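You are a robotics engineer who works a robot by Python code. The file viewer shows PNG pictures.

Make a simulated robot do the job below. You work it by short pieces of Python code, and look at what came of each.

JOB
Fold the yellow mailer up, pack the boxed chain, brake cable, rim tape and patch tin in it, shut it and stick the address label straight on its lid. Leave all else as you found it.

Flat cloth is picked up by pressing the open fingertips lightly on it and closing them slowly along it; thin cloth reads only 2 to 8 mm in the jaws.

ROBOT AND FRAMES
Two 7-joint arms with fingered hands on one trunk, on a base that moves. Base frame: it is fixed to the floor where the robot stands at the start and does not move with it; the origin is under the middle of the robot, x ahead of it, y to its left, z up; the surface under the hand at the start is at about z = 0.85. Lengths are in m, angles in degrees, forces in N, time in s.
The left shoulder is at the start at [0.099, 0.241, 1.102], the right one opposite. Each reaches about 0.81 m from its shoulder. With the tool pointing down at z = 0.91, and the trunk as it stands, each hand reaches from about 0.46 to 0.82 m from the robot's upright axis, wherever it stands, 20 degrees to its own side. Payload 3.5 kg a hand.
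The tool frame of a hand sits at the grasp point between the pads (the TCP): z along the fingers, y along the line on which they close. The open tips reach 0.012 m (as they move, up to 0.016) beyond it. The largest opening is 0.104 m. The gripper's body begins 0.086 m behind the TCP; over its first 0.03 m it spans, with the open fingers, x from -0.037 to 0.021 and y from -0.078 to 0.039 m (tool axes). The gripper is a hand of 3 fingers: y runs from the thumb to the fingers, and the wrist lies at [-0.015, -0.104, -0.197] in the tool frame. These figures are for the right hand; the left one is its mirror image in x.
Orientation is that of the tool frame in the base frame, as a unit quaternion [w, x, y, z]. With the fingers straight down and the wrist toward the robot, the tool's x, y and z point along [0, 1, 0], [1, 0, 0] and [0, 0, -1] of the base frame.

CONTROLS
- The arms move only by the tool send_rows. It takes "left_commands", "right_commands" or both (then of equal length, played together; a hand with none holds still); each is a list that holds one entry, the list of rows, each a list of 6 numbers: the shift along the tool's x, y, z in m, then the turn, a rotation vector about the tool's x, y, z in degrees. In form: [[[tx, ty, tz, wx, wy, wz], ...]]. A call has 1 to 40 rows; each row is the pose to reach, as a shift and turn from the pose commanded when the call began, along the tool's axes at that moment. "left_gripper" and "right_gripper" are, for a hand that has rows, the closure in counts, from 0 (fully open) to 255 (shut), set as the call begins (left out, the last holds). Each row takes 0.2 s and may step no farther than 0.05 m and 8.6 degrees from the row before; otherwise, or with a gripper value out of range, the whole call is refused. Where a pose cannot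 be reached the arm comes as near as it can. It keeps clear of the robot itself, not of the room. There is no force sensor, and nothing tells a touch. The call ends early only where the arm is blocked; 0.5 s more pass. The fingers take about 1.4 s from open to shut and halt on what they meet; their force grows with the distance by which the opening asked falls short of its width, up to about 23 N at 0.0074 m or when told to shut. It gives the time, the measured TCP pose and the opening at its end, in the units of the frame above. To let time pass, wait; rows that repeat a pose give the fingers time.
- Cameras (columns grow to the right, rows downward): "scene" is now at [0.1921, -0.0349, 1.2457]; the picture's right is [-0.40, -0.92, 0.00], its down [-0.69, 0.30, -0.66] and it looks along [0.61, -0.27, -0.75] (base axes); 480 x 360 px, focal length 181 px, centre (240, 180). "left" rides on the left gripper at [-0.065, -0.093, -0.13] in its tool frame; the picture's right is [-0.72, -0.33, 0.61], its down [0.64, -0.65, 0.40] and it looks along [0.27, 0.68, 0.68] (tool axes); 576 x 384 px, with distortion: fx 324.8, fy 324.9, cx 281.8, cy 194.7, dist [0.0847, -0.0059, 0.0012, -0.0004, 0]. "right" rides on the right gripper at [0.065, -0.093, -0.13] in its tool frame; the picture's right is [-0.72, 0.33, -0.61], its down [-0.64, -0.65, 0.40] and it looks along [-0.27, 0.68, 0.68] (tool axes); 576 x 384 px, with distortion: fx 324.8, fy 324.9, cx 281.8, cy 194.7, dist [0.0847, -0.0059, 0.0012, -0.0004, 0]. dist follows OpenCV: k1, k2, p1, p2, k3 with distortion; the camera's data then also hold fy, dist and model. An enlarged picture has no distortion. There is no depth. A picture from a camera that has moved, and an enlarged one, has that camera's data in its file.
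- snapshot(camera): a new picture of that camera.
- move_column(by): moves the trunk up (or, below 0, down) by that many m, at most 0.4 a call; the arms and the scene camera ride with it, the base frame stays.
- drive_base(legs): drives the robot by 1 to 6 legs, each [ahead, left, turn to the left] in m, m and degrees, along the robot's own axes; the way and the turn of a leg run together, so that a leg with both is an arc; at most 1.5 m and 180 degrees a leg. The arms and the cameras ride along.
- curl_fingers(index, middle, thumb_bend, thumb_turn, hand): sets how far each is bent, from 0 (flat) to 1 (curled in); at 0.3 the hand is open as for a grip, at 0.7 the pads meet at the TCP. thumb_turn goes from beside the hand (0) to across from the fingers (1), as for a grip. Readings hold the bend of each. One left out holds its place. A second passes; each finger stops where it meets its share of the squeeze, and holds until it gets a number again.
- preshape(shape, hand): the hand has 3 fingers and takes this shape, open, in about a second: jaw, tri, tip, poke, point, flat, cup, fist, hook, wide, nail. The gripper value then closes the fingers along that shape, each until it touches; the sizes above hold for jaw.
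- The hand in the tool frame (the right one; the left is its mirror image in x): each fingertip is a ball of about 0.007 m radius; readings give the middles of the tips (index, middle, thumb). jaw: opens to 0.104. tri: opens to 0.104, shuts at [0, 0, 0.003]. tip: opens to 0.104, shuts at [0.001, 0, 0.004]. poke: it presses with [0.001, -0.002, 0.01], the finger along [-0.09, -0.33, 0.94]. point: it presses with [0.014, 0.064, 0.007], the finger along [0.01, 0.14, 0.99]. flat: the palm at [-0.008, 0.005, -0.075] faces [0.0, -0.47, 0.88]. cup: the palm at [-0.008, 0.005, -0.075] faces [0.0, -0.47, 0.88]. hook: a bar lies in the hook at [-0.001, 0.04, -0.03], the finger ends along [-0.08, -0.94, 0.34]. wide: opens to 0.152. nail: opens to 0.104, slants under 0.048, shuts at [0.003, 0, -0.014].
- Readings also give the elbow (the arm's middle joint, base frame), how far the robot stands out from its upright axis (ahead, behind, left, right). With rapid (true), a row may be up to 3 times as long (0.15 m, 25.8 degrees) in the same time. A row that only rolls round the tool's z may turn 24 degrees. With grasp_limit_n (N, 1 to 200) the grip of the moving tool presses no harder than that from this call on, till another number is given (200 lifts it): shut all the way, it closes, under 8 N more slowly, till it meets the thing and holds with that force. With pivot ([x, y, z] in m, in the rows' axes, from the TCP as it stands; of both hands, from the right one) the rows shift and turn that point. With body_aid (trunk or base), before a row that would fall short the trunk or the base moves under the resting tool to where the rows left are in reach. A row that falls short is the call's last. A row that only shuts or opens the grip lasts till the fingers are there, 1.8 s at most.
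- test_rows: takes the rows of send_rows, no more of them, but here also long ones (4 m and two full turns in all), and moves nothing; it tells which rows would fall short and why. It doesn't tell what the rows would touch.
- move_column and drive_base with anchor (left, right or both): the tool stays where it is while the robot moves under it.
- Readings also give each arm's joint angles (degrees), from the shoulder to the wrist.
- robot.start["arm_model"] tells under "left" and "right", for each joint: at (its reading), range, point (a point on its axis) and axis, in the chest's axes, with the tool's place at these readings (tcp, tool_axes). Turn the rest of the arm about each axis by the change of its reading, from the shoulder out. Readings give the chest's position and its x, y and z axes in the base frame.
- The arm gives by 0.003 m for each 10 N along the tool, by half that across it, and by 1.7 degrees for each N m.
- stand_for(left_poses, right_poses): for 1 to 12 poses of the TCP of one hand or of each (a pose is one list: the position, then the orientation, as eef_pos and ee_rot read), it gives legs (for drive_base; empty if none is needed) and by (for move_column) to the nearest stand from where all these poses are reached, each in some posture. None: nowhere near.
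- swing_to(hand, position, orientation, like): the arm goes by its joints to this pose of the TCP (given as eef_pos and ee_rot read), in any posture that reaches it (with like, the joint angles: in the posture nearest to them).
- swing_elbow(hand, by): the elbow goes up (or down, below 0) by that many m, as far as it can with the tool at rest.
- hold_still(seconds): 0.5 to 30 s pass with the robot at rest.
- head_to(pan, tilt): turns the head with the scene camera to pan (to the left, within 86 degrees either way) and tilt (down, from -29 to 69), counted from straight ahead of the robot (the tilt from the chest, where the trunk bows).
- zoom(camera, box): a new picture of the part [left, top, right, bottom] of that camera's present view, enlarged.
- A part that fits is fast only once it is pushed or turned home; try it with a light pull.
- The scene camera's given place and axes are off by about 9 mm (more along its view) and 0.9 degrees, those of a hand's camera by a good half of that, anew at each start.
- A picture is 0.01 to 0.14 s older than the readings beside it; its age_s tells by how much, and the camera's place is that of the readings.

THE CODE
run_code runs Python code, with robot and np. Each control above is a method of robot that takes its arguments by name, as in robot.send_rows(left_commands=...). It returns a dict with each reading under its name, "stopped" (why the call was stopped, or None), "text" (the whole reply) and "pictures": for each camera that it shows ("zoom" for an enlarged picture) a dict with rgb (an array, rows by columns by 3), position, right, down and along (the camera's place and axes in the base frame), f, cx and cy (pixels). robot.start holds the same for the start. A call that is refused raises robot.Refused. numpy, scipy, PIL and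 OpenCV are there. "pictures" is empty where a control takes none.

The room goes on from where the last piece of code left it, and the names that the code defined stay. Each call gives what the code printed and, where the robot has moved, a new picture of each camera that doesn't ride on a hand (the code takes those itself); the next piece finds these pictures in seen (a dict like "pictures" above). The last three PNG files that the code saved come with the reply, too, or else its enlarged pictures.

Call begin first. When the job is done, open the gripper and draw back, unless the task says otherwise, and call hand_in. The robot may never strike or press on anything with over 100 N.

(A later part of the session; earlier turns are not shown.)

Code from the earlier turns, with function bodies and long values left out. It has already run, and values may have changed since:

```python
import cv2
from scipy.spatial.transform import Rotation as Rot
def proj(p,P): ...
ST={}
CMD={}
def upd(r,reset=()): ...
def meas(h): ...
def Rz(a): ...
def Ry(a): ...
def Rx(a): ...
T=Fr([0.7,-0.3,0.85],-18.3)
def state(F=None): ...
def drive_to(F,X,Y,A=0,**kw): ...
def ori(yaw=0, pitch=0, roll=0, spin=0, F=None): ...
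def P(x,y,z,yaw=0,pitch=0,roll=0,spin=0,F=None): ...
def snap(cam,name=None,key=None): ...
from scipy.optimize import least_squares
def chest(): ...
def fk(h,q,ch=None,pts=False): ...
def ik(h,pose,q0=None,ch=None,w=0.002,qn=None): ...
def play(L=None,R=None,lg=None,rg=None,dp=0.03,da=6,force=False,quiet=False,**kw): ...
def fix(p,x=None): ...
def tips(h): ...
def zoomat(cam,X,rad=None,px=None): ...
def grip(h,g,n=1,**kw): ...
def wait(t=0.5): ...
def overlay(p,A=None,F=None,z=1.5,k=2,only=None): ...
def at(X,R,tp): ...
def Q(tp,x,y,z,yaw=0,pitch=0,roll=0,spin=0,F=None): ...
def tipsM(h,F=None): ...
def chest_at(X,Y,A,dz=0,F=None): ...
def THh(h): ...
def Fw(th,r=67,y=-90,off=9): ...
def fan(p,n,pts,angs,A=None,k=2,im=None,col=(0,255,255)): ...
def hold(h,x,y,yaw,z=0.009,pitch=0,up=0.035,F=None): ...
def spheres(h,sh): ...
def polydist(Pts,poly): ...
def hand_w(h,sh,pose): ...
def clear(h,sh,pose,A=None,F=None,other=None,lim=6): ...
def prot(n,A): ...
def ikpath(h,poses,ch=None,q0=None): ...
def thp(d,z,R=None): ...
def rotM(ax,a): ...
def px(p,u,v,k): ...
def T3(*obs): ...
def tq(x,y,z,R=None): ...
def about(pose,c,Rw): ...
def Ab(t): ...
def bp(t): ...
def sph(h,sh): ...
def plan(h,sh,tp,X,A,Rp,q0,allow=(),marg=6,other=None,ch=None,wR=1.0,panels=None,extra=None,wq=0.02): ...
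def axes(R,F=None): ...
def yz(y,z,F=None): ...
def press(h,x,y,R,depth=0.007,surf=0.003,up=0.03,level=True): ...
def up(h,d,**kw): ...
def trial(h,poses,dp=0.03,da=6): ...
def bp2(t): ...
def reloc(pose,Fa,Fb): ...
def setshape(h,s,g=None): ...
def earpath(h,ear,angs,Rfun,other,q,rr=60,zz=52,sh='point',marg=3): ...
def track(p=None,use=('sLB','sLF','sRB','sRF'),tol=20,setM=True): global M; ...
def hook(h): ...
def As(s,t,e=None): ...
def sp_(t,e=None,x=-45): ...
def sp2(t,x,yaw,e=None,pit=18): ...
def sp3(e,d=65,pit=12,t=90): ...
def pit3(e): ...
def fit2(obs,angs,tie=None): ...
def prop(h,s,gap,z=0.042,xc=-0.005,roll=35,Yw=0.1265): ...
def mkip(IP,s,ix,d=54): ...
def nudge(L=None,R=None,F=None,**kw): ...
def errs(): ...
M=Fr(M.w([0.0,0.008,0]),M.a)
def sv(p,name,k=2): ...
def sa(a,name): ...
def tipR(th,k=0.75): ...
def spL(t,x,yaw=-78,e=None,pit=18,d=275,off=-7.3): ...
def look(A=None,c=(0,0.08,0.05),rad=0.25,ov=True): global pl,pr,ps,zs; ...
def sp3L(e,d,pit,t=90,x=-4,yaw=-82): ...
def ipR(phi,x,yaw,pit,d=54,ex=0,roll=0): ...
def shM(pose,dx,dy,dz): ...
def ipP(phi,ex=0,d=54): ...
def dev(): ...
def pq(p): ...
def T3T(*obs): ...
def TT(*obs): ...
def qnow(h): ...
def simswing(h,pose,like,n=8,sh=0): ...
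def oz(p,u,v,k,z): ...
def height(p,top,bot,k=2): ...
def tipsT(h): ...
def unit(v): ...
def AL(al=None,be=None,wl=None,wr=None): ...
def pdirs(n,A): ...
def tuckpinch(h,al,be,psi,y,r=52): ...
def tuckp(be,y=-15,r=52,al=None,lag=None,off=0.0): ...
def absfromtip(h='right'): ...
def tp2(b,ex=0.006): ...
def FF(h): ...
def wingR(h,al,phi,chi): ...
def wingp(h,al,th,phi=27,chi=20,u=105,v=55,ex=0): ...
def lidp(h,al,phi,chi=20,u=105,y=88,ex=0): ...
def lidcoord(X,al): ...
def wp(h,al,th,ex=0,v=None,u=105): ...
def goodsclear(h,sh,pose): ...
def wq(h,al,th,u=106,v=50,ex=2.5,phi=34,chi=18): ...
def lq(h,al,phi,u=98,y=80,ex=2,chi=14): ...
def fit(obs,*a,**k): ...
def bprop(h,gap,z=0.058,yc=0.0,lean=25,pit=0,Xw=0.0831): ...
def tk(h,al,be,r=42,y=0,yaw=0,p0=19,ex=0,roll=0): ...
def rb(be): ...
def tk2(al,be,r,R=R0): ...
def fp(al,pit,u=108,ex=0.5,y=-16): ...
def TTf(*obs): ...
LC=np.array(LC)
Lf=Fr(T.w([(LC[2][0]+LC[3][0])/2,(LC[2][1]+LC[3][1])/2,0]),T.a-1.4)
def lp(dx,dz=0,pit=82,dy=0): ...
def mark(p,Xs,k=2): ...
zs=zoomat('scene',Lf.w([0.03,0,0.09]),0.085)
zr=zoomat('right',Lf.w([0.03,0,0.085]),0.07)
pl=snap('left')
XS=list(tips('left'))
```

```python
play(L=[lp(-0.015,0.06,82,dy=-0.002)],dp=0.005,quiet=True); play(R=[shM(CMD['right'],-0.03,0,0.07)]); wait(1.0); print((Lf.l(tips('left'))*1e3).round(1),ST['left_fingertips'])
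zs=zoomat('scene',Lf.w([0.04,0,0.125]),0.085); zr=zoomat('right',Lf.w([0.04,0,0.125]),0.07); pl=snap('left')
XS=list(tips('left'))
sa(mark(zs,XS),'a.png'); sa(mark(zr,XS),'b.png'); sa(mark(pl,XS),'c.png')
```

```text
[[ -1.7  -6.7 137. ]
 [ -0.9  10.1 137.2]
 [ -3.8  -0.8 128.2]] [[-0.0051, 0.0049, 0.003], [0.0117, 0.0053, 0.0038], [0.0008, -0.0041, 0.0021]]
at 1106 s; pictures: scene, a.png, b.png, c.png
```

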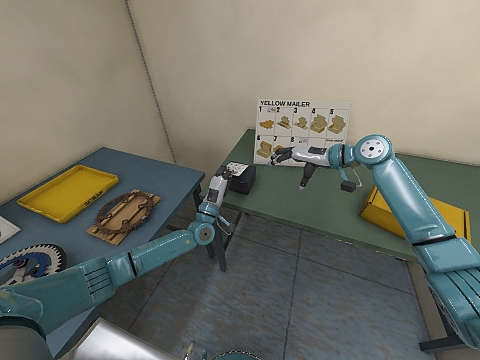

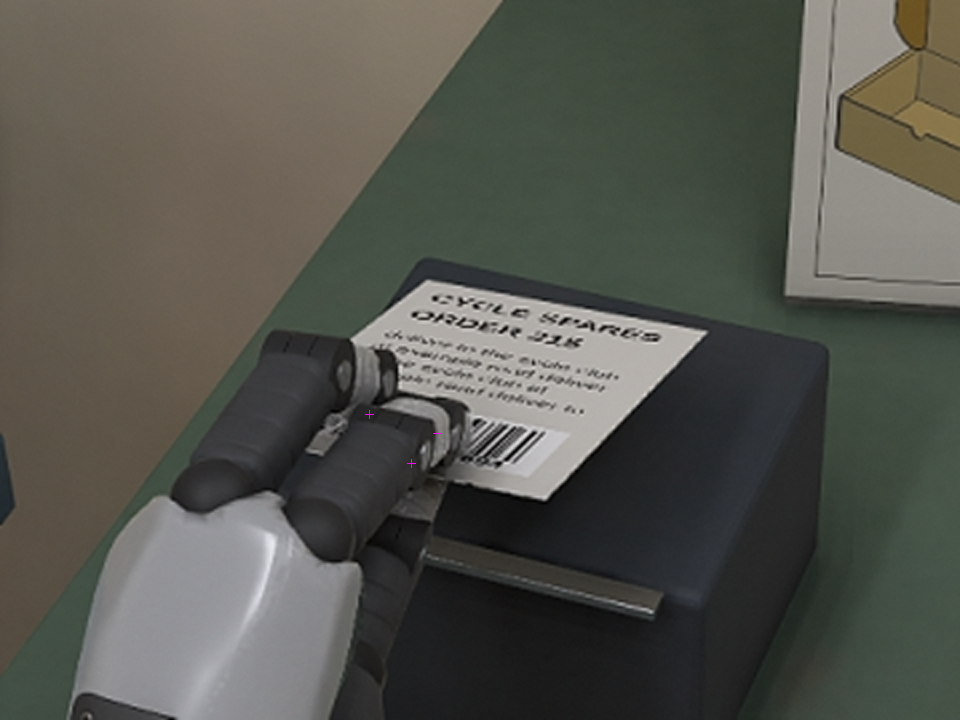

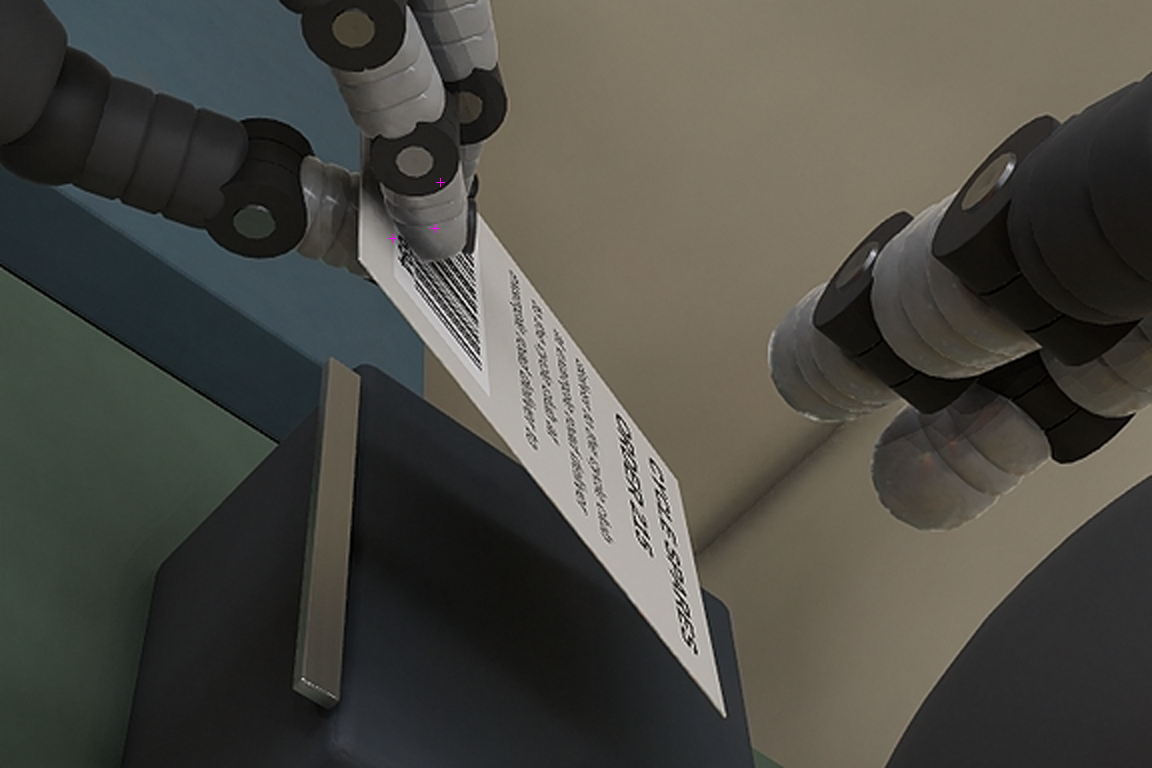

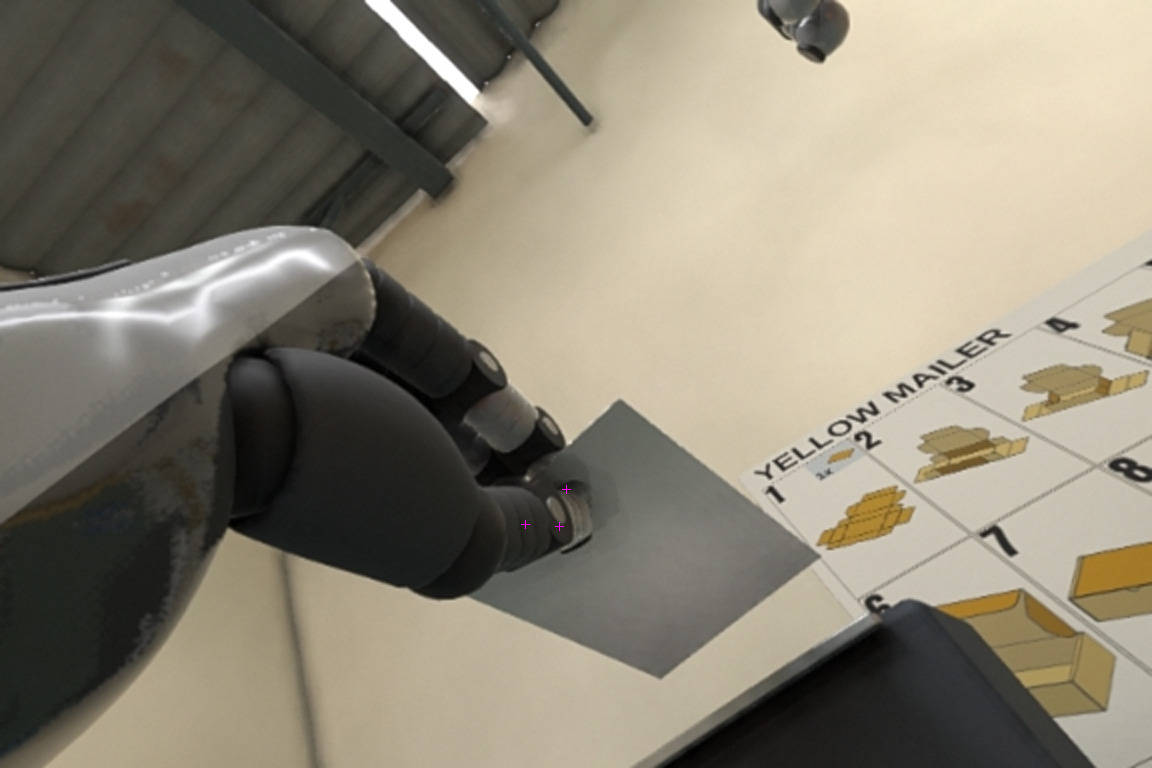

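```python
def labfit(obs,x0=None):
    # obs: (pic,u,v,k,corner) corner in FL,FR,NR,NL ; returns label pose (origin near-edge middle; x along, y left, z up)
    CC={'FL':[0.114,0.038,0],'FR':[0.114,-0.038,0],'NR':[0,-0.038,0],'NL':[0,0.038,0]}
    p0,R0=x0
    def f(x):
        R=cv2.Rodrigues(x[3:]*0.01)[0]@R0; r=[]
        for o in obs:
            p,u,v=px(fix(o[0]),*o[1:4]); X=p0+x[:3]*1e-3+R@CC[o[4]]; r+=list((proj(p,X)[0]-[u,v])*((X-p['position'])@p['along'])/p['f']*1e3)
        return np.r_[r,x*1e-3]
    def J(x): return np.array([(f(x+0.1*e)-f(x-0.1*e))/0.2 for e in np.eye(len(x))]).T
    s=least_squares(f,np.zeros(6),jac=J); print('res mm',np.linalg.norm(f(s.x)[:-6].reshape(-1,2),axis=1).round(1))
    return p0+s.x[:3]*1e-3,cv2.Rodrigues(s.x[3:]*0.01)[0]@R0
def inhand(Lp):
    p,R=meas('left'); return R.T@(Lp[0]-p),R.T@Lp[1]
def descr(Lp,F): print('label at',(F.l(Lp[0])*1e3).round(1),'yaw,pitch,roll',Rot.from_matrix(F.R.T@Lp[1]).as_euler('ZYX',degrees=True).round(1))
Lp=labfit([(zs,426,279,2,'FL'),(zr,679,481,2,'FL'),(pl,661,679,2,'FL'),(zs,708,332,2,'FR'),(zr,725,717,2,'FR'),(pl,820,555,2,'FR'),(zs,548,501,2,'NR'),(zr,358,258,2,'NR'),(pl,619,399,2,'NR')],(Lf.w([-0.015,0,0.135]),Lf.R))
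descr(Lp,Lf); LH=inhand(Lp); print((LH[0]*1e3).round(1),LH[1].round(2))
ims=[]
for i in range(4):
    wait(1.5); p=snap('left'); ims.append(np.asarray(p['rgb'])[170:370,220:440]); print(ST['left_fingertips'])
sa(cv2.resize(np.hstack(ims),None,fx=1.6,fy=1.6),'a.png')
```

```text
res mm [0.5 0.8 1.2 0.3 1.2 0.1 0.8 0.6 0.8]
label at [-17.7  -0.3 137.3] yaw,pitch,roll [-0.5 16.6 -2.7]
[  1.3   3.1 -12.9] [[-0.01  1.    0.04]
 [-0.15 -0.04  0.99]
 [ 0.99  0.    0.15]]
[[-0.0051, 0.0049, 0.003], [0.0117, 0.0053, 0.0038], [0.0008, -0.0041, 0.0021]]
[[-0.0051, 0.0049, 0.003], [0.0117, 0.0053, 0.0038], [0.0008, -0.0041, 0.0021]]
[[-0.0051, 0.0049, 0.003], [0.0117, 0.0053, 0.0038], [0.0008, -0.0041, 0.0021]]
[[-0.0051, 0.0049, 0.003], [0.012, 0.0057, 0.0036], [0.0008, -0.0041, 0.0021]]
at 1112 s; pictures: scene, a.png
```

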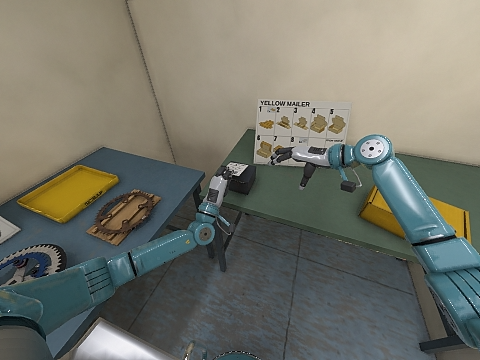

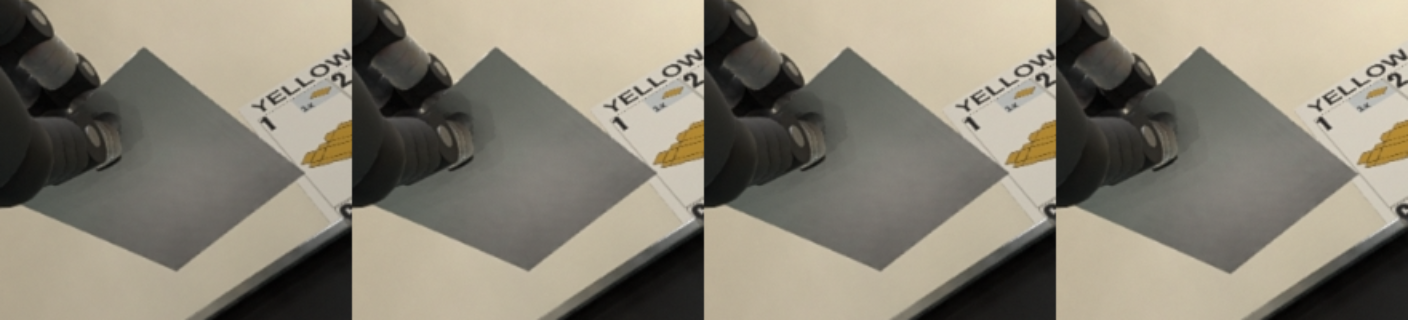

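```python
ZL=0.0810
def labtarget(tilt,dz=0,xf=0.0575,y=-0.020,yaw=0,roll=0):
    R=M.R@Rz(yaw)@Ry(tilt)@Rx(roll); return M.w([xf,y,ZL+dz])-R@[0.114,0,0],R
def hand4(Lp): R=Lp[1]@LH[1].T; return Lp[0]-R@LH[0],R
for t in(18,21,24,27):
    p=hand4(labtarget(t)); print(t,(M.l(p[0])*1e3).round(),clear('left',255,p,lim=14),clear('left',215,p,lim=14))
def rpress(dz,x=0.045,y=-0.020,yaw=90,lean=0,g=140):
    R=rotM('y',lean)@ori(yaw,0,0,F=M); return at(M.w([x,y,ZL+0.0073+dz]),R,np.array([0.003,0,0.003]))
for X,Y,A_ in[(-0.57,-0.1,20),(-0.6,-0.1,20),(-0.57,-0.13,25)]:
    ch=chest_at(X,Y,A_,chest()[0][2]-1.2586,M); print('stand',X,Y,A_,T.l(M.w([X,Y,0])).round(3))
    for p in[hand4(labtarget(24,0.08)),hand4(labtarget(24)),shM(hand4(labtarget(24)),-0.06,0,0.01)]:
        q,ep,er,mg=ik('left',p,qnow('left'),ch); print('   L',round(ep*1e3),round(mg),q.round().tolist(),T.l(fk('left',q,ch,pts=True)[2][3]).round(2).tolist())
    for p in[rpress(0.05),rpress(0)]:
        q,ep,er,mg=ik('right',p,qnow('right'),ch); print('   R',round(ep*1e3),round(mg),q.round().tolist(),T.l(fk('right',q,ch,pts=True)[2][3]).round(2).tolist())
print(clear('right',140,rpress(0.005),other=(255,hand4(labtarget(24)))))
n,W,r=hand_w('right',140,rpress(0.005)); n2,W2,r2=hand_w('left',255,hand4(labtarget(24))); print((np.linalg.norm(W[:,None]-W2[None],axis=-1)-r[:,None]-r2[None]).min())
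```

```text
18 [-39. -21. 111.] [(1.5, 'thumb1', 'F'), (2.5, 'thumb2', 'F'), (6.0, 'thumb2', 'lid'), (6.0, 'thumb2', 'tuck'), (7.8, 'thumb1', 'lid'), (7.8, 'thumb1', 'tuck'), (12.2, 'thumb3', 'lid')] [(-0.3, 'thumb2', 'F'), (0.1, 'thumb1', 'F'), (2.5, 'thumb2', 'lid'), (2.5, 'thumb2', 'tuck'), (5.7, 'thumb3', 'lid'), (6.8, 'thumb1', 'lid'), (6.8, 'thumb1', 'tuck')]
21 [-37. -21. 116.] [(8.3, 'thumb1', 'F'), (9.9, 'thumb2', 'F'), (13.0, 'thumb2', 'lid'), (13.0, 'thumb2', 'tuck'), (13.4, 'thumb1', 'lid'), (13.4, 'thumb1', 'tuck')] [(6.6, 'thumb1', 'F'), (7.1, 'thumb2', 'F'), (9.5, 'thumb2', 'lid'), (9.5, 'thumb2', 'tuck'), (11.3, 'thumb3', 'lid'), (12.1, 'thumb1', 'lid'), (12.1, 'thumb1', 'tuck')]
24 [-35. -21. 121.] [] [(13.7, 'thumb1', 'F')]
27 [-33. -21. 126.] [] []
stand -0.57 -0.1 20 [-0.668 -0.006  0.   ]
   L 0 30 [43.0, 7.0, -75.0, 93.0, -75.0, -55.0, 96.0] [-0.42, 0.24, 0.15]
   L 0 28 [40.0, 5.0, -80.0, 77.0, -88.0, -58.0, 113.0] [-0.43, 0.23, 0.14]
   L 0 34 [31.0, 11.0, -78.0, 93.0, -91.0, -58.0, 104.0] [-0.47, 0.26, 0.12]
   R 0 46 [79.0, 27.0, -66.0, 61.0, 93.0, -69.0, -43.0] [-0.34, -0.37, 0.32]
   R 0 48 [73.0, 25.0, -63.0, 58.0, 90.0, -66.0, -48.0] [-0.35, -0.36, 0.29]
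stand -0.6 -0.1 20 [-0.696  0.005  0.   ]
   L 0 28 [48.0, 5.0, -77.0, 86.0, -74.0, -55.0, 101.0] [-0.42, 0.24, 0.16]
   L 0 24 [44.0, 1.0, -81.0, 69.0, -87.0, -58.0, 118.0] [-0.44, 0.22, 0.15]
   L 0 31 [35.0, 8.0, -78.0, 87.0, -89.0, -58.0, 107.0] [-0.48, 0.26, 0.13]
   R 0 44 [81.0, 21.0, -63.0, 46.0, 94.0, -71.0, -53.0] [-0.36, -0.33, 0.33]
   R 0 39 [76.0, 18.0, -60.0, 41.0, 91.0, -69.0, -58.0] [-0.36, -0.31, 0.3]
stand -0.57 -0.13 25 [-0.679 -0.034  0.   ]
   L 0 30 [45.0, 7.0, -76.0, 91.0, -76.0, -51.0, 100.0] [-0.44, 0.23, 0.16]
   L 0 27 [42.0, 4.0, -82.0, 75.0, -89.0, -55.0, 118.0] [-0.45, 0.21, 0.15]
   L 0 34 [34.0, 11.0, -79.0, 92.0, -90.0, -54.0, 108.0] [-0.49, 0.25, 0.12]
   R 0 48 [78.0, 32.0, -65.0, 66.0, 92.0, -67.0, -39.0] [-0.33, -0.39, 0.31]
   R 0 51 [72.0, 29.0, -62.0, 63.0, 88.0, -64.0, -43.0] [-0.34, -0.38, 0.29]
[(4.4, 'middle3', 'lid'), (5.1, 'index3', 'lid')]
0.056340747665517305
at 1112 s; pictures: none, as the robot has not moved
```

```python
play(L=[lp(-0.03,0.12,78,dy=-0.03)],R=[P(-0.25,0.12,0.22,75,10,0)],dp=0.015,rg=140,quiet=True)
r=drive_to(M,-0.57,-0.10,20); print(r['stopped'])
upd(robot.head_to(pan=-5,tilt=42)); state(); print(ST['left_fingertips'])
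pl=snap('left'); sv(pl,'a.png',1.5)
```

```text
None
t 1119.2 base [-0.6671 -0.0129] -1.7 chest [-0.6296 -0.0122  0.3897]
left [-0.0754  0.1636  0.1931] y [ 0.21 -0.01  0.98] z [ 0.98 -0.05 -0.21] gap 0.0003 jaw q [18.3, 28.5, -35.0, 103.2, -92.4, -39.0, 112.9] elb [-0.52  0.35  0.13]
right [-0.1251 -0.1878  0.2189] y [0.29 0.94 0.17] z [ 0.05  0.16 -0.99] gap 0.0473 jaw q [64.7, 33.4, -34.5, 83.7, 87.8, -84.4, -39.5] elb [-0.38 -0.42  0.27]
[[-0.0051, 0.0049, 0.003], [0.012, 0.0057, 0.0036], [0.0008, -0.0041, 0.0021]]
at 1119 s; pictures: scene, a.png
```

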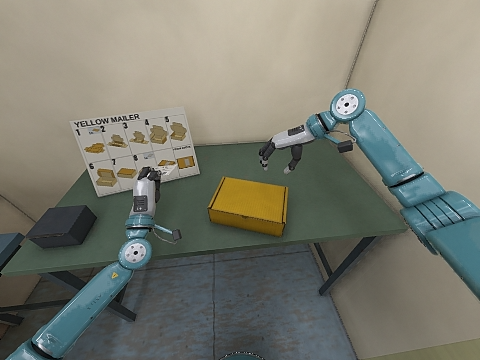

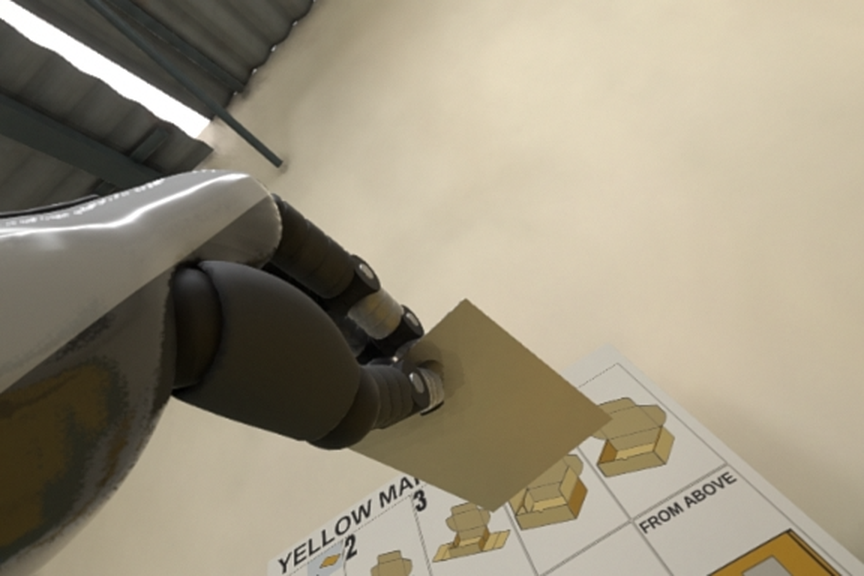

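```python
play(R=[rpress(0.075,y=-0.10)]); wait(0.5)
zs=zoomat('scene',M.w([0,0,0.06]),0.14); pr=snap('right')
sv(zs,'a.png',2); sa(overlay(zs,only=['lid','F','oL','oR']),'b.png'); sa(overlay(pr,only=['lid','F','oL','oR']),'c.png')
```

```text
at 1121 s; pictures: scene, a.png, b.png, c.png
```

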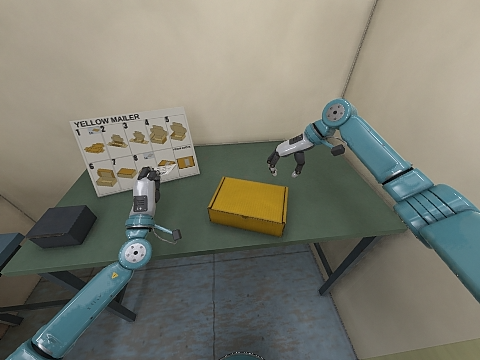

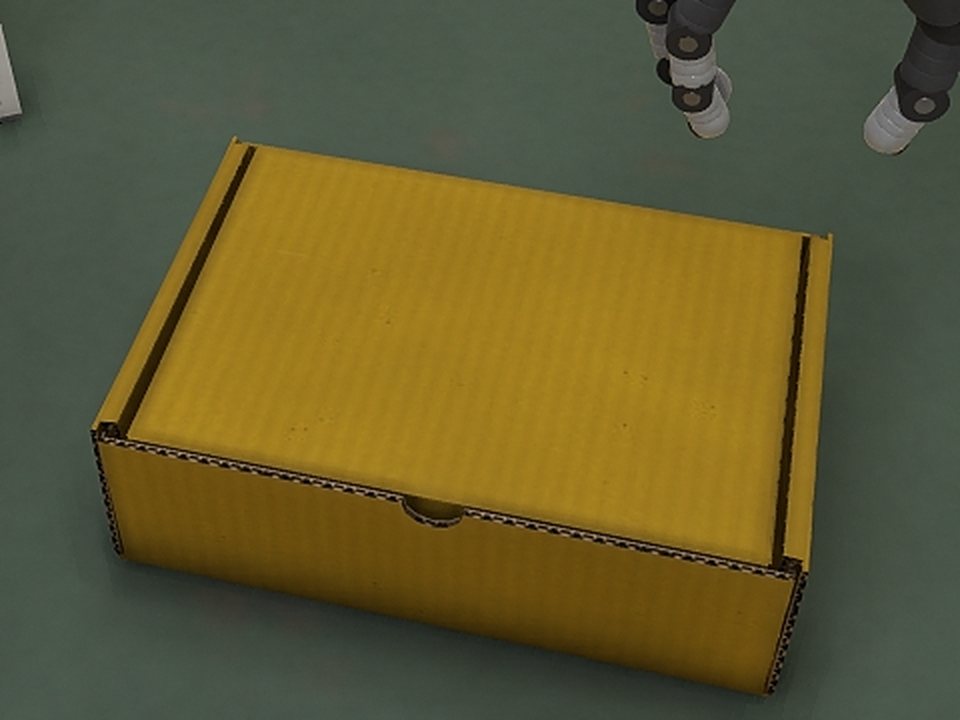

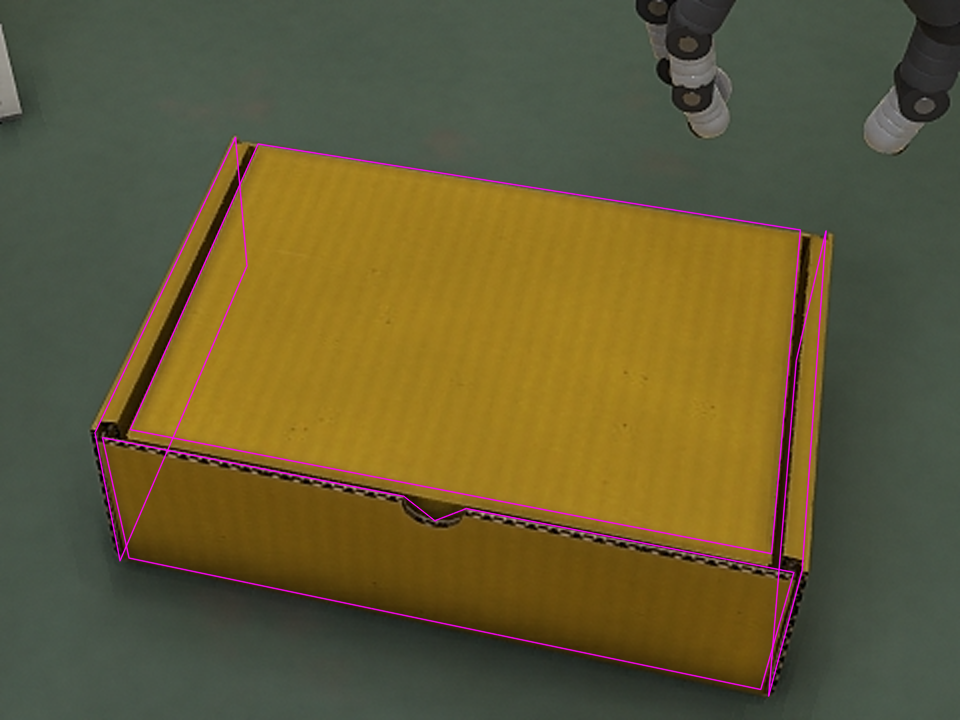

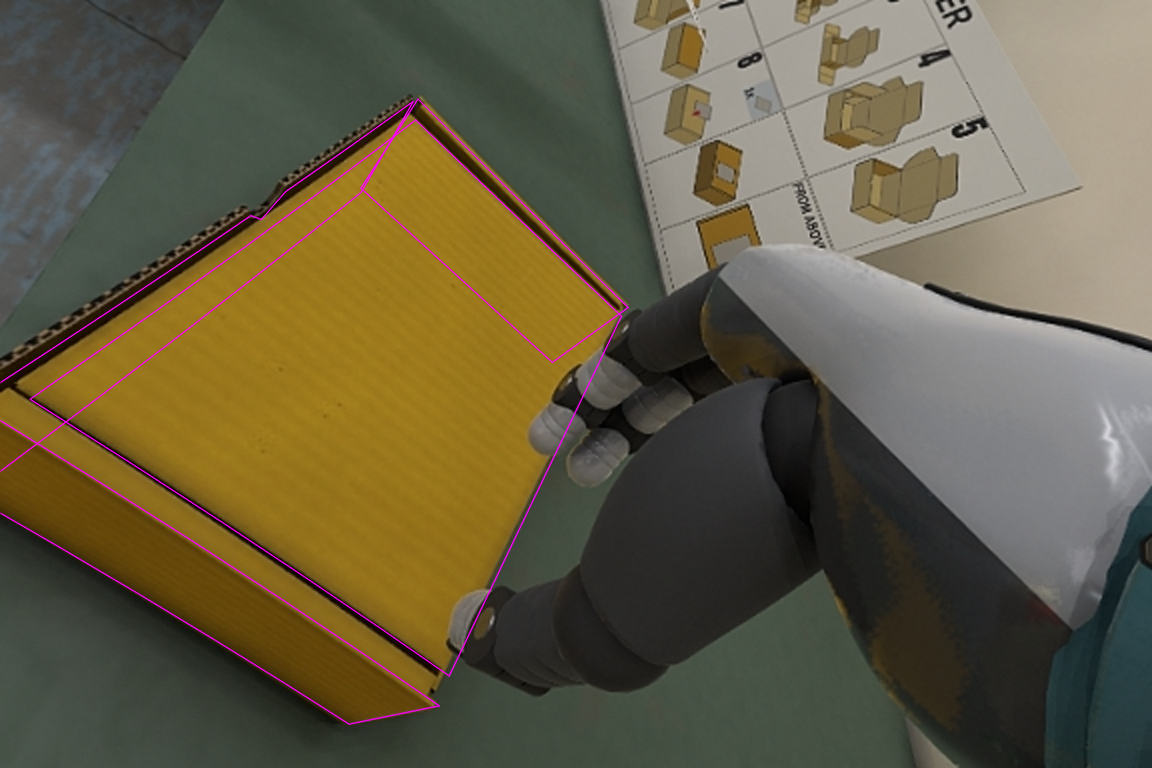

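```python
fit([(zs,233,137,2,'oL',83,203.5,0),(zs,832,234,2,'oR',83,-203.5,0),(zs,91,430,2,'oL',-83,203.5,0),(zs,809,572,2,'oR',-83,-203.5,0),(pr,627,307,2,'oL',83,203.5,0),(pr,439,707,2,'oR',83,-203.5,0),(pr,417,95,2,'oL',-83,203.5,0)])
WL=[shM(hand4(labtarget(20,0.09)),-0.02,0.12,0),hand4(labtarget(22,0.07)),hand4(labtarget(22,0.025))]
PP=trial('left',WL); print([c for c in (clear('left',255,p,lim=15,other=(140,CMD['right'])) for p in PP) if c])
play(L=WL,dp=0.015,da=4); wait(1.0); state()
zs=zoomat('scene',M.w([0,-0.02,0.10]),0.10); pr=snap('right'); pl=snap('left')
def labcorn(Lp): return [Lp[0]+Lp[1]@np.array(c) for c in([0.114,0.038,0],[0.114,-0.038,0],[0,-0.038,0],[0,0.038,0])]
def labnow(): p,R=meas('left'); return p+R@LH[0],R@LH[1]
XS=labcorn(labnow())
sa(mark(zs,XS),'a.png'); sa(mark(pr,XS),'b.png'); sa(mark(pl,XS),'c.png')
```

```text
dpose [-0.4 -0.4  0. ] {} res [0.4 1.5 1.3 0.8 0.8 2.3 1.2]
8 every row is in reach
[]
left err(T) mm [ 0.6 -3.3  0.1] deg 0.3
t 1127.3 base [-0.6671 -0.0129] -1.7 chest [-0.6296 -0.0122  0.3897]
left [-0.1418 -0.13    0.1428] y [ 0.2  -0.12  0.97] z [ 0.91 -0.35 -0.23] gap 0.0003 jaw q [26.3, 0.7, -59.8, 81.1, -106.6, -42.9, 113.5] elb [-0.48  0.21  0.11]
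right [-0.0937 -0.2312  0.1682] y [0.36 0.93 0.  ] z [ 0.  0. -1.] gap 0.0473 jaw q [67.6, 31.6, -39.5, 70.8, 80.9, -85.3, -44.8] elb [-0.37 -0.4   0.28]
at 1127 s; pictures: scene, a.png, b.png, c.png
```

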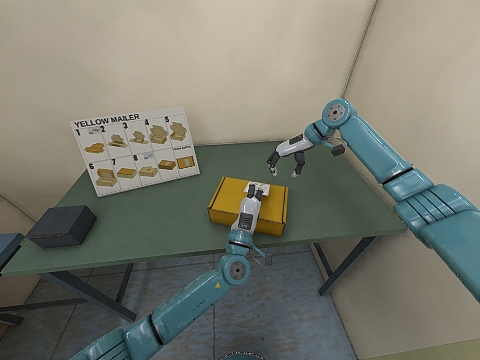

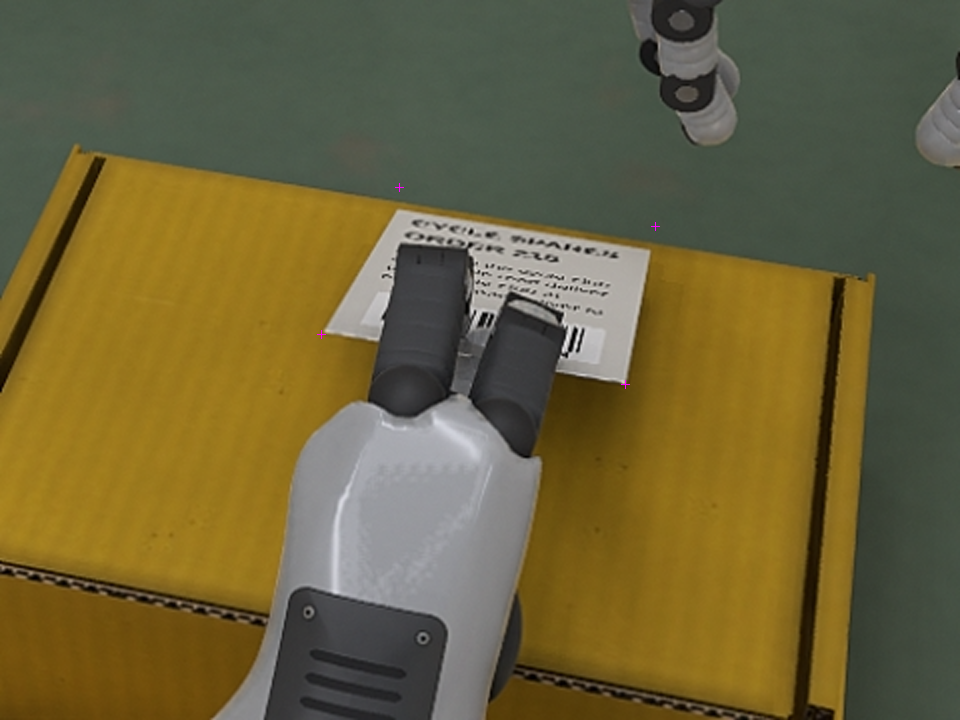

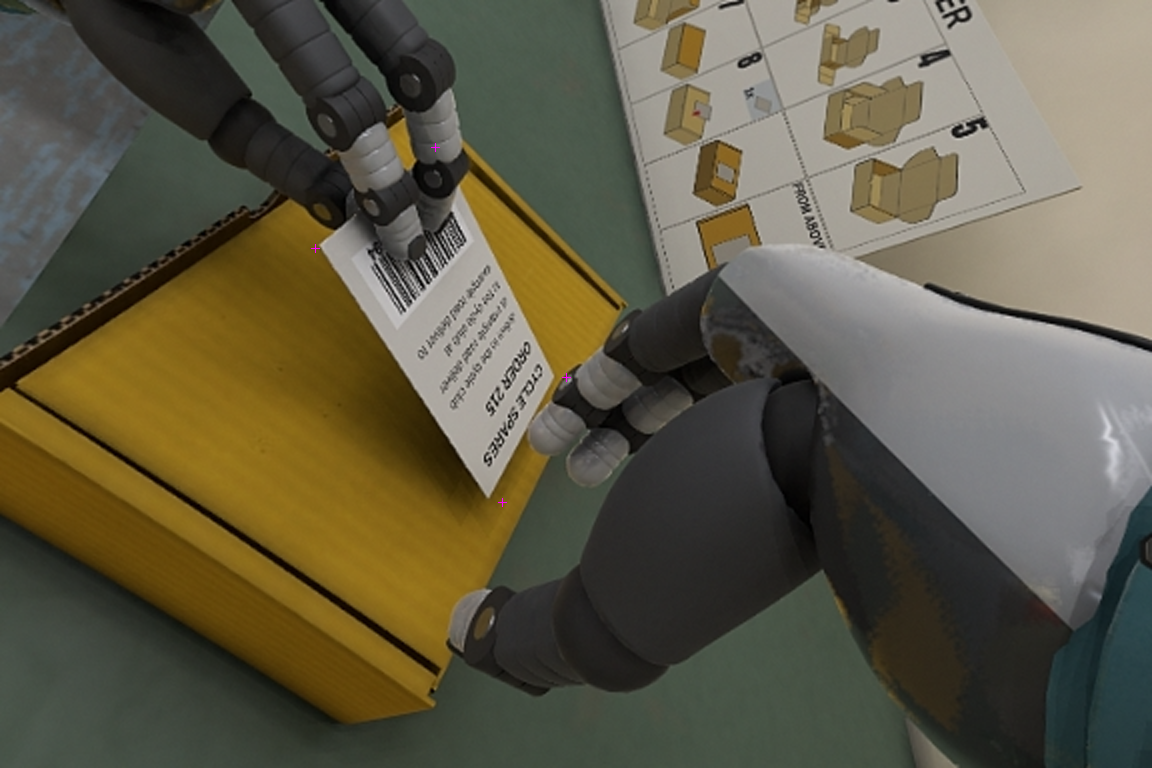

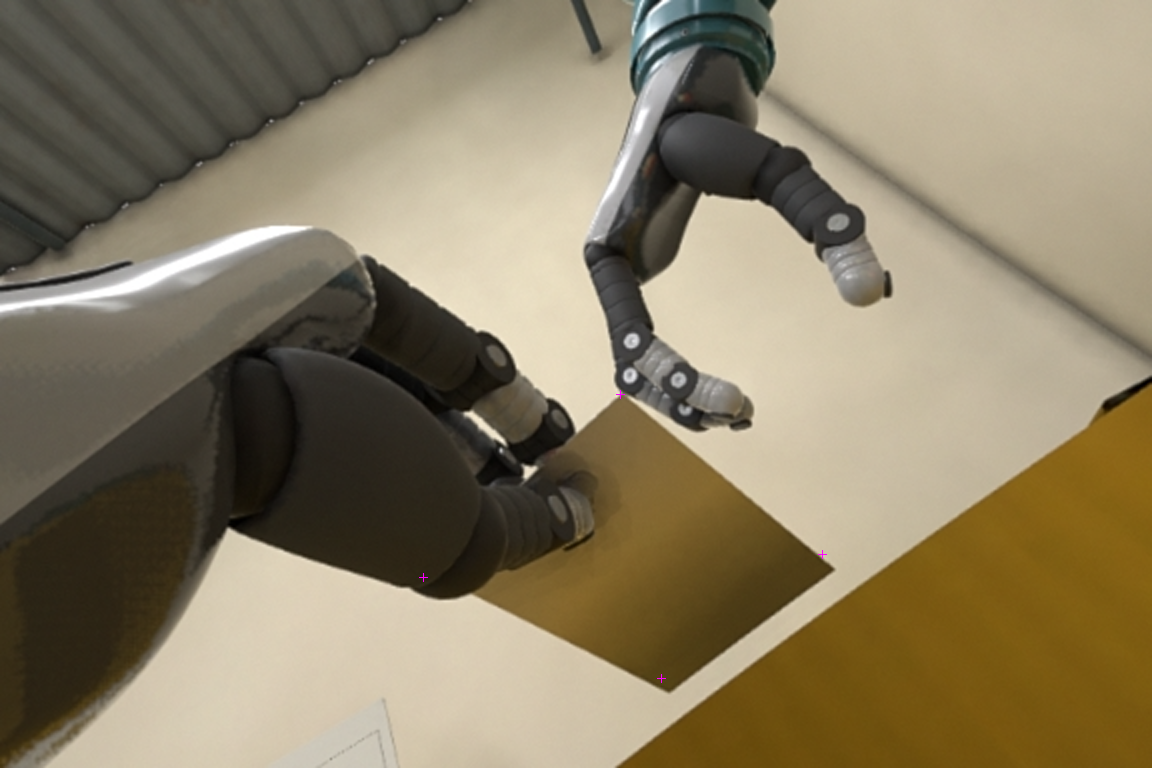

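```python
Lp=labfit([(zs,396,209,2,'FL'),(pr,555,377,2,'FL'),(pl,669,693,2,'FL'),(zs,651,249,2,'FR'),(pr,488,498,2,'FR'),(pl,834,569,2,'FR'),(zs,627,383,2,'NR'),(pr,319,244,2,'NR'),(pl,623,395,2,'NR'),(zs,325,334,2,'NL')],labnow())
descr(Lp,M); print([(M.l(c)*1e3).round(1) for c in labcorn(Lp)]); LH=inhand(Lp); print((LH[0]*1e3).round(1),LH[1].round(2),ST['left_fingertips'])
print([((Lp[1].T@(t-Lp[0]))*1e3).round(1) for t in tips('left')])
```

```text
res mm [0.2 0.7 1.1 0.3 1.5 0.3 0.3 1.5 1.1 0.9]
label at [-46.5 -23.1 149.5] yaw,pitch,roll [ 0.3 25.8  0. ]
[array([56. , 15.4, 99.9]), array([ 56.3, -60.6,  99.9]), array([-46.3, -61.1, 149.5]), array([-46.6,  14.9, 149.6])]
[  1.1   3.8 -13.1] [[-0.01  1.    0.04]
 [-0.21 -0.04  0.98]
 [ 0.98  0.    0.21]] [[-0.0079, 0.006, 0.0039], [0.012, 0.0057, 0.0036], [-0.0005, -0.0043, 0.0013]]
[array([16.2, -9.1,  5.5]), array([15.8, 10.8,  5.9]), array([15.8, -1.3, -4.8])]
at 1127 s; pictures: none, as the robot has not moved
```

```python
e=meas('left')[0]-CMD['left'][0]; eR=meas('left')[1]@CMD['left'][1].T
def cmdfor(Lt): p,R=hand4(Lt); return p-e,eR.T@R
print(clear('left',255,hand4(labtarget(24,0)),lim=20))
play(L=[cmdfor(labtarget(24,0.010,xf=0.0565)),cmdfor(labtarget(24,0.003,xf=0.0565))],dp=0.003,da=1,quiet=True); wait(0.8)
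descr(labnow(),M); print([(M.l(c)*1e3).round(1) for c in labcorn(labnow())],ST['left_fingertips'])
zs=zoomat('scene',M.w([0,-0.02,0.10]),0.10); pr=snap('right'); pl=snap('left')
XS=labcorn(labnow())
sa(mark(zs,XS),'a.png'); sa(mark(pr,XS),'b.png'); sa(mark(pl,XS),'c.png')
```

```text
[(12.1, 'thumb1', 'F'), (14.6, 'thumb2', 'F'), (16.2, 'thumb1', 'lid'), (16.2, 'thumb1', 'tuck'), (16.8, 'thumb2', 'lid'), (16.8, 'thumb2', 'tuck')]
label at [-49.8 -21.1 129.3] yaw,pitch,roll [ 0.  23.7  0.1]
[array([54.6, 16.9, 83.5]), array([ 54.6, -59.1,  83.4]), array([-49.8, -59.1, 129.3]), array([-49.8,  16.9, 129.4])] [[-0.0068, 0.0068, 0.0046], [0.011, 0.0031, 0.0036], [-0.0013, -0.004, 0.0013]]
at 1130 s; pictures: scene, a.png, b.png, c.png
```

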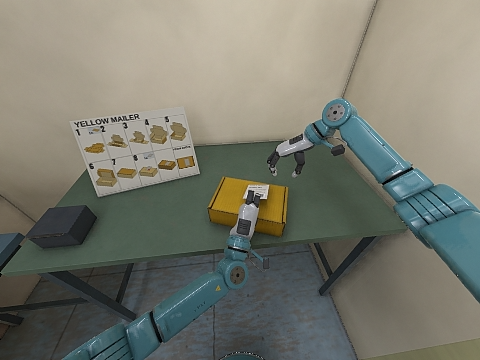

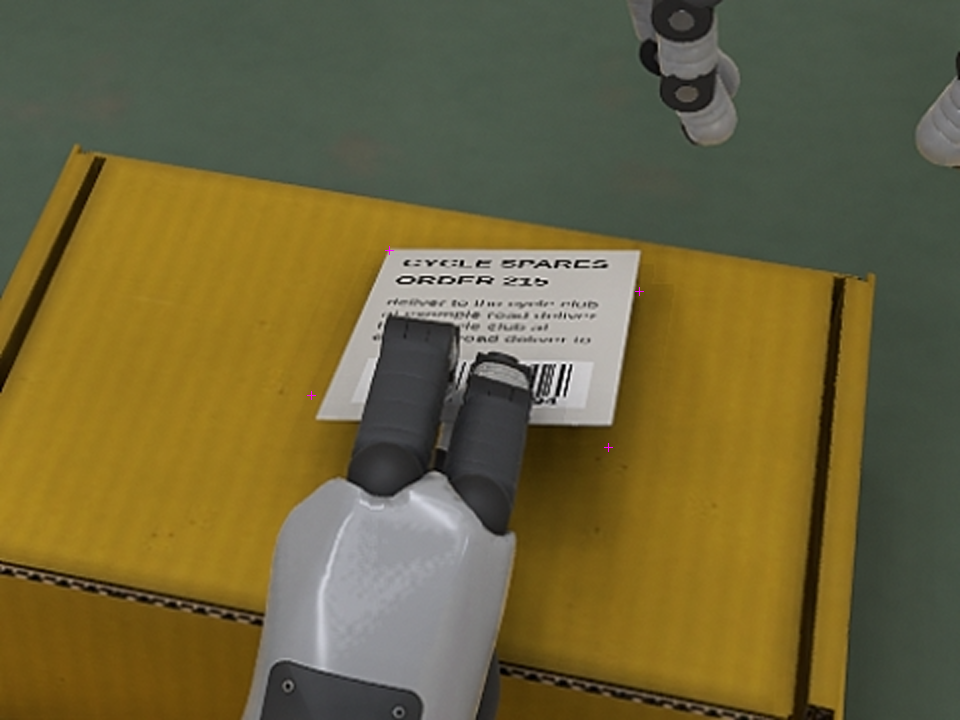

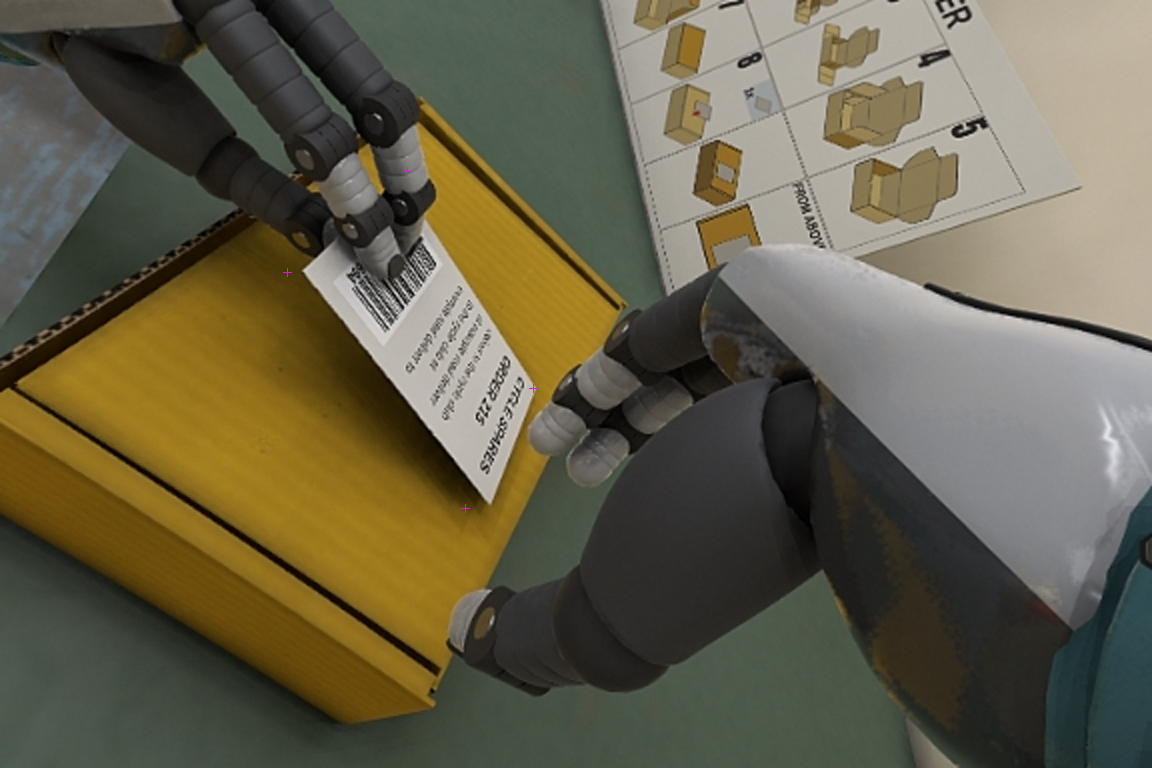

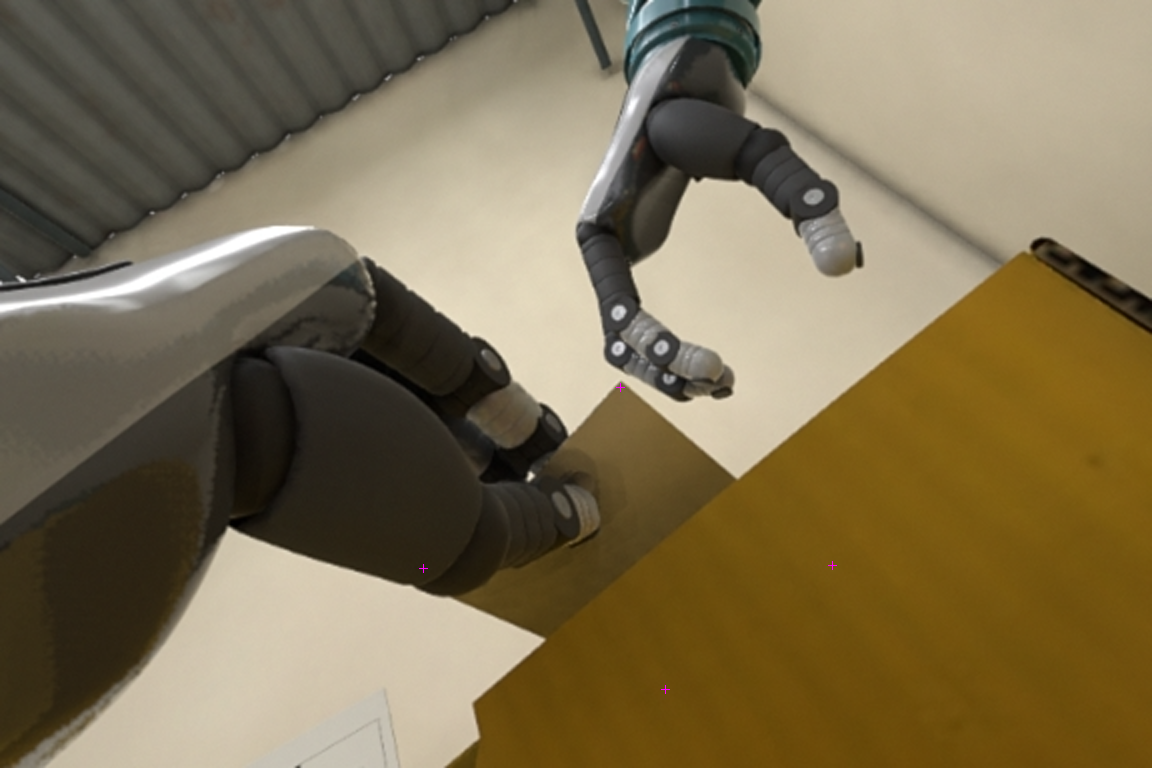

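```python
Lp=labfit([(zs,388,250,2,'FL'),(pr,536,388,2,'FL'),(zs,641,251,2,'FR'),(pr,490,505,2,'FR'),(zs,613,425,2,'NR'),(pr,303,270,2,'NR'),(pl,621,381,2,'NR'),(zs,316,420,2,'NL')],labnow())
descr(Lp,M); print([(M.l(c)*1e3).round(1) for c in labcorn(Lp)]); LH2=inhand(Lp); print((LH2[0]*1e3).round(1),LH2[1].round(2),ST['left_fingertips'])
print([((Lp[1].T@(t-Lp[0]))*1e3).round(1) for t in tips('left')])
print({k:v for k,v in ST.items() if 'left' in k and 'joint' not in k})
```

```text
res mm [0.5 0.9 0.3 0.8 0.3 1.1 0.8 0.7]
label at [-49.  -21.8 128.1] yaw,pitch,roll [ 1.  20.2 -8.8]
[array([55.4, 17.5, 83.3]), array([ 60.6, -57.5,  94.1]), array([-46.3, -59.3, 133.5]), array([-51.6,  15.7, 122.7])]
[  0.3   2.8 -12.1] [[ 0.01  0.98  0.2 ]
 [-0.15 -0.19  0.97]
 [ 0.99 -0.04  0.15]] [[-0.0068, 0.0068, 0.0046], [0.011, 0.0031, 0.0036], [-0.0013, -0.004, 0.0013]]
[array([15.8, -8.4,  5. ]), array([15.5,  9.8,  4.8]), array([14.3, -0.8, -4.9])]
{'left_eef_pos': [0.5235, -0.3754, 0.973], 'left_ee_rot': [0.567, 0.706, 0.315, 0.282], 'left_finger_gap': 0.0003, 'left_shape': 'jaw', 'left_bend': [0.7, 0.71, 0.72, 1.0], 'left_fingertips': [[-0.0068, 0.0068, 0.0046], [0.011, 0.0031, 0.0036], [-0.0013, -0.004, 0.0013]], 'left_elbow': [0.3123, 0.0437, 0.9624], 'trunk travel left (down, up)': [-0.334, 0.42]}
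at 1130 s; pictures: none, as the robot has not moved
```

```python
LH=LH2
e=meas('left')[0]-CMD['left'][0]; eR=meas('left')[1]@CMD['left'][1].T
print(clear('left',255,hand4(labtarget(22,-0.002)),lim=20))
W=[cmdfor(labtarget(22,0.005,xf=0.0565)),cmdfor(labtarget(22,-0.002,xf=0.0565))]
play(L=W,dp=0.002,da=1.5,quiet=True); wait(0.8)
descr(labnow(),M); print([(M.l(c)*1e3).round(1) for c in labcorn(labnow())],ST['left_fingertips'])
zs=zoomat('scene',M.w([0,-0.02,0.10]),0.10); pr=snap('right'); pl=snap('left')
XS=labcorn(labnow())
sa(mark(zs,XS),'a.png'); sa(mark(pr,XS),'b.png'); sa(mark(pl,XS),'c.png')
```

```text
[(9.9, 'thumb1', 'F'), (11.3, 'thumb2', 'F'), (14.3, 'thumb2', 'lid'), (14.3, 'thumb2', 'tuck'), (14.9, 'thumb1', 'lid'), (14.9, 'thumb1', 'tuck'), (18.4, 'thumb3', 'lid')]
label at [-47.2 -18.5 121.2] yaw,pitch,roll [-0.  22.3 -0.1]
[array([58.3, 19.4, 77.9]), array([ 58.3, -56.6,  78. ]), array([-47.1, -56.5, 121.2]), array([-47.2,  19.5, 121.1])] [[-0.0073, 0.0033, 0.0022], [0.0117, 0.0051, 0.0029], [0.0, -0.0045, 0.0019]]
at 1133 s; pictures: scene, a.png, b.png, c.png
```

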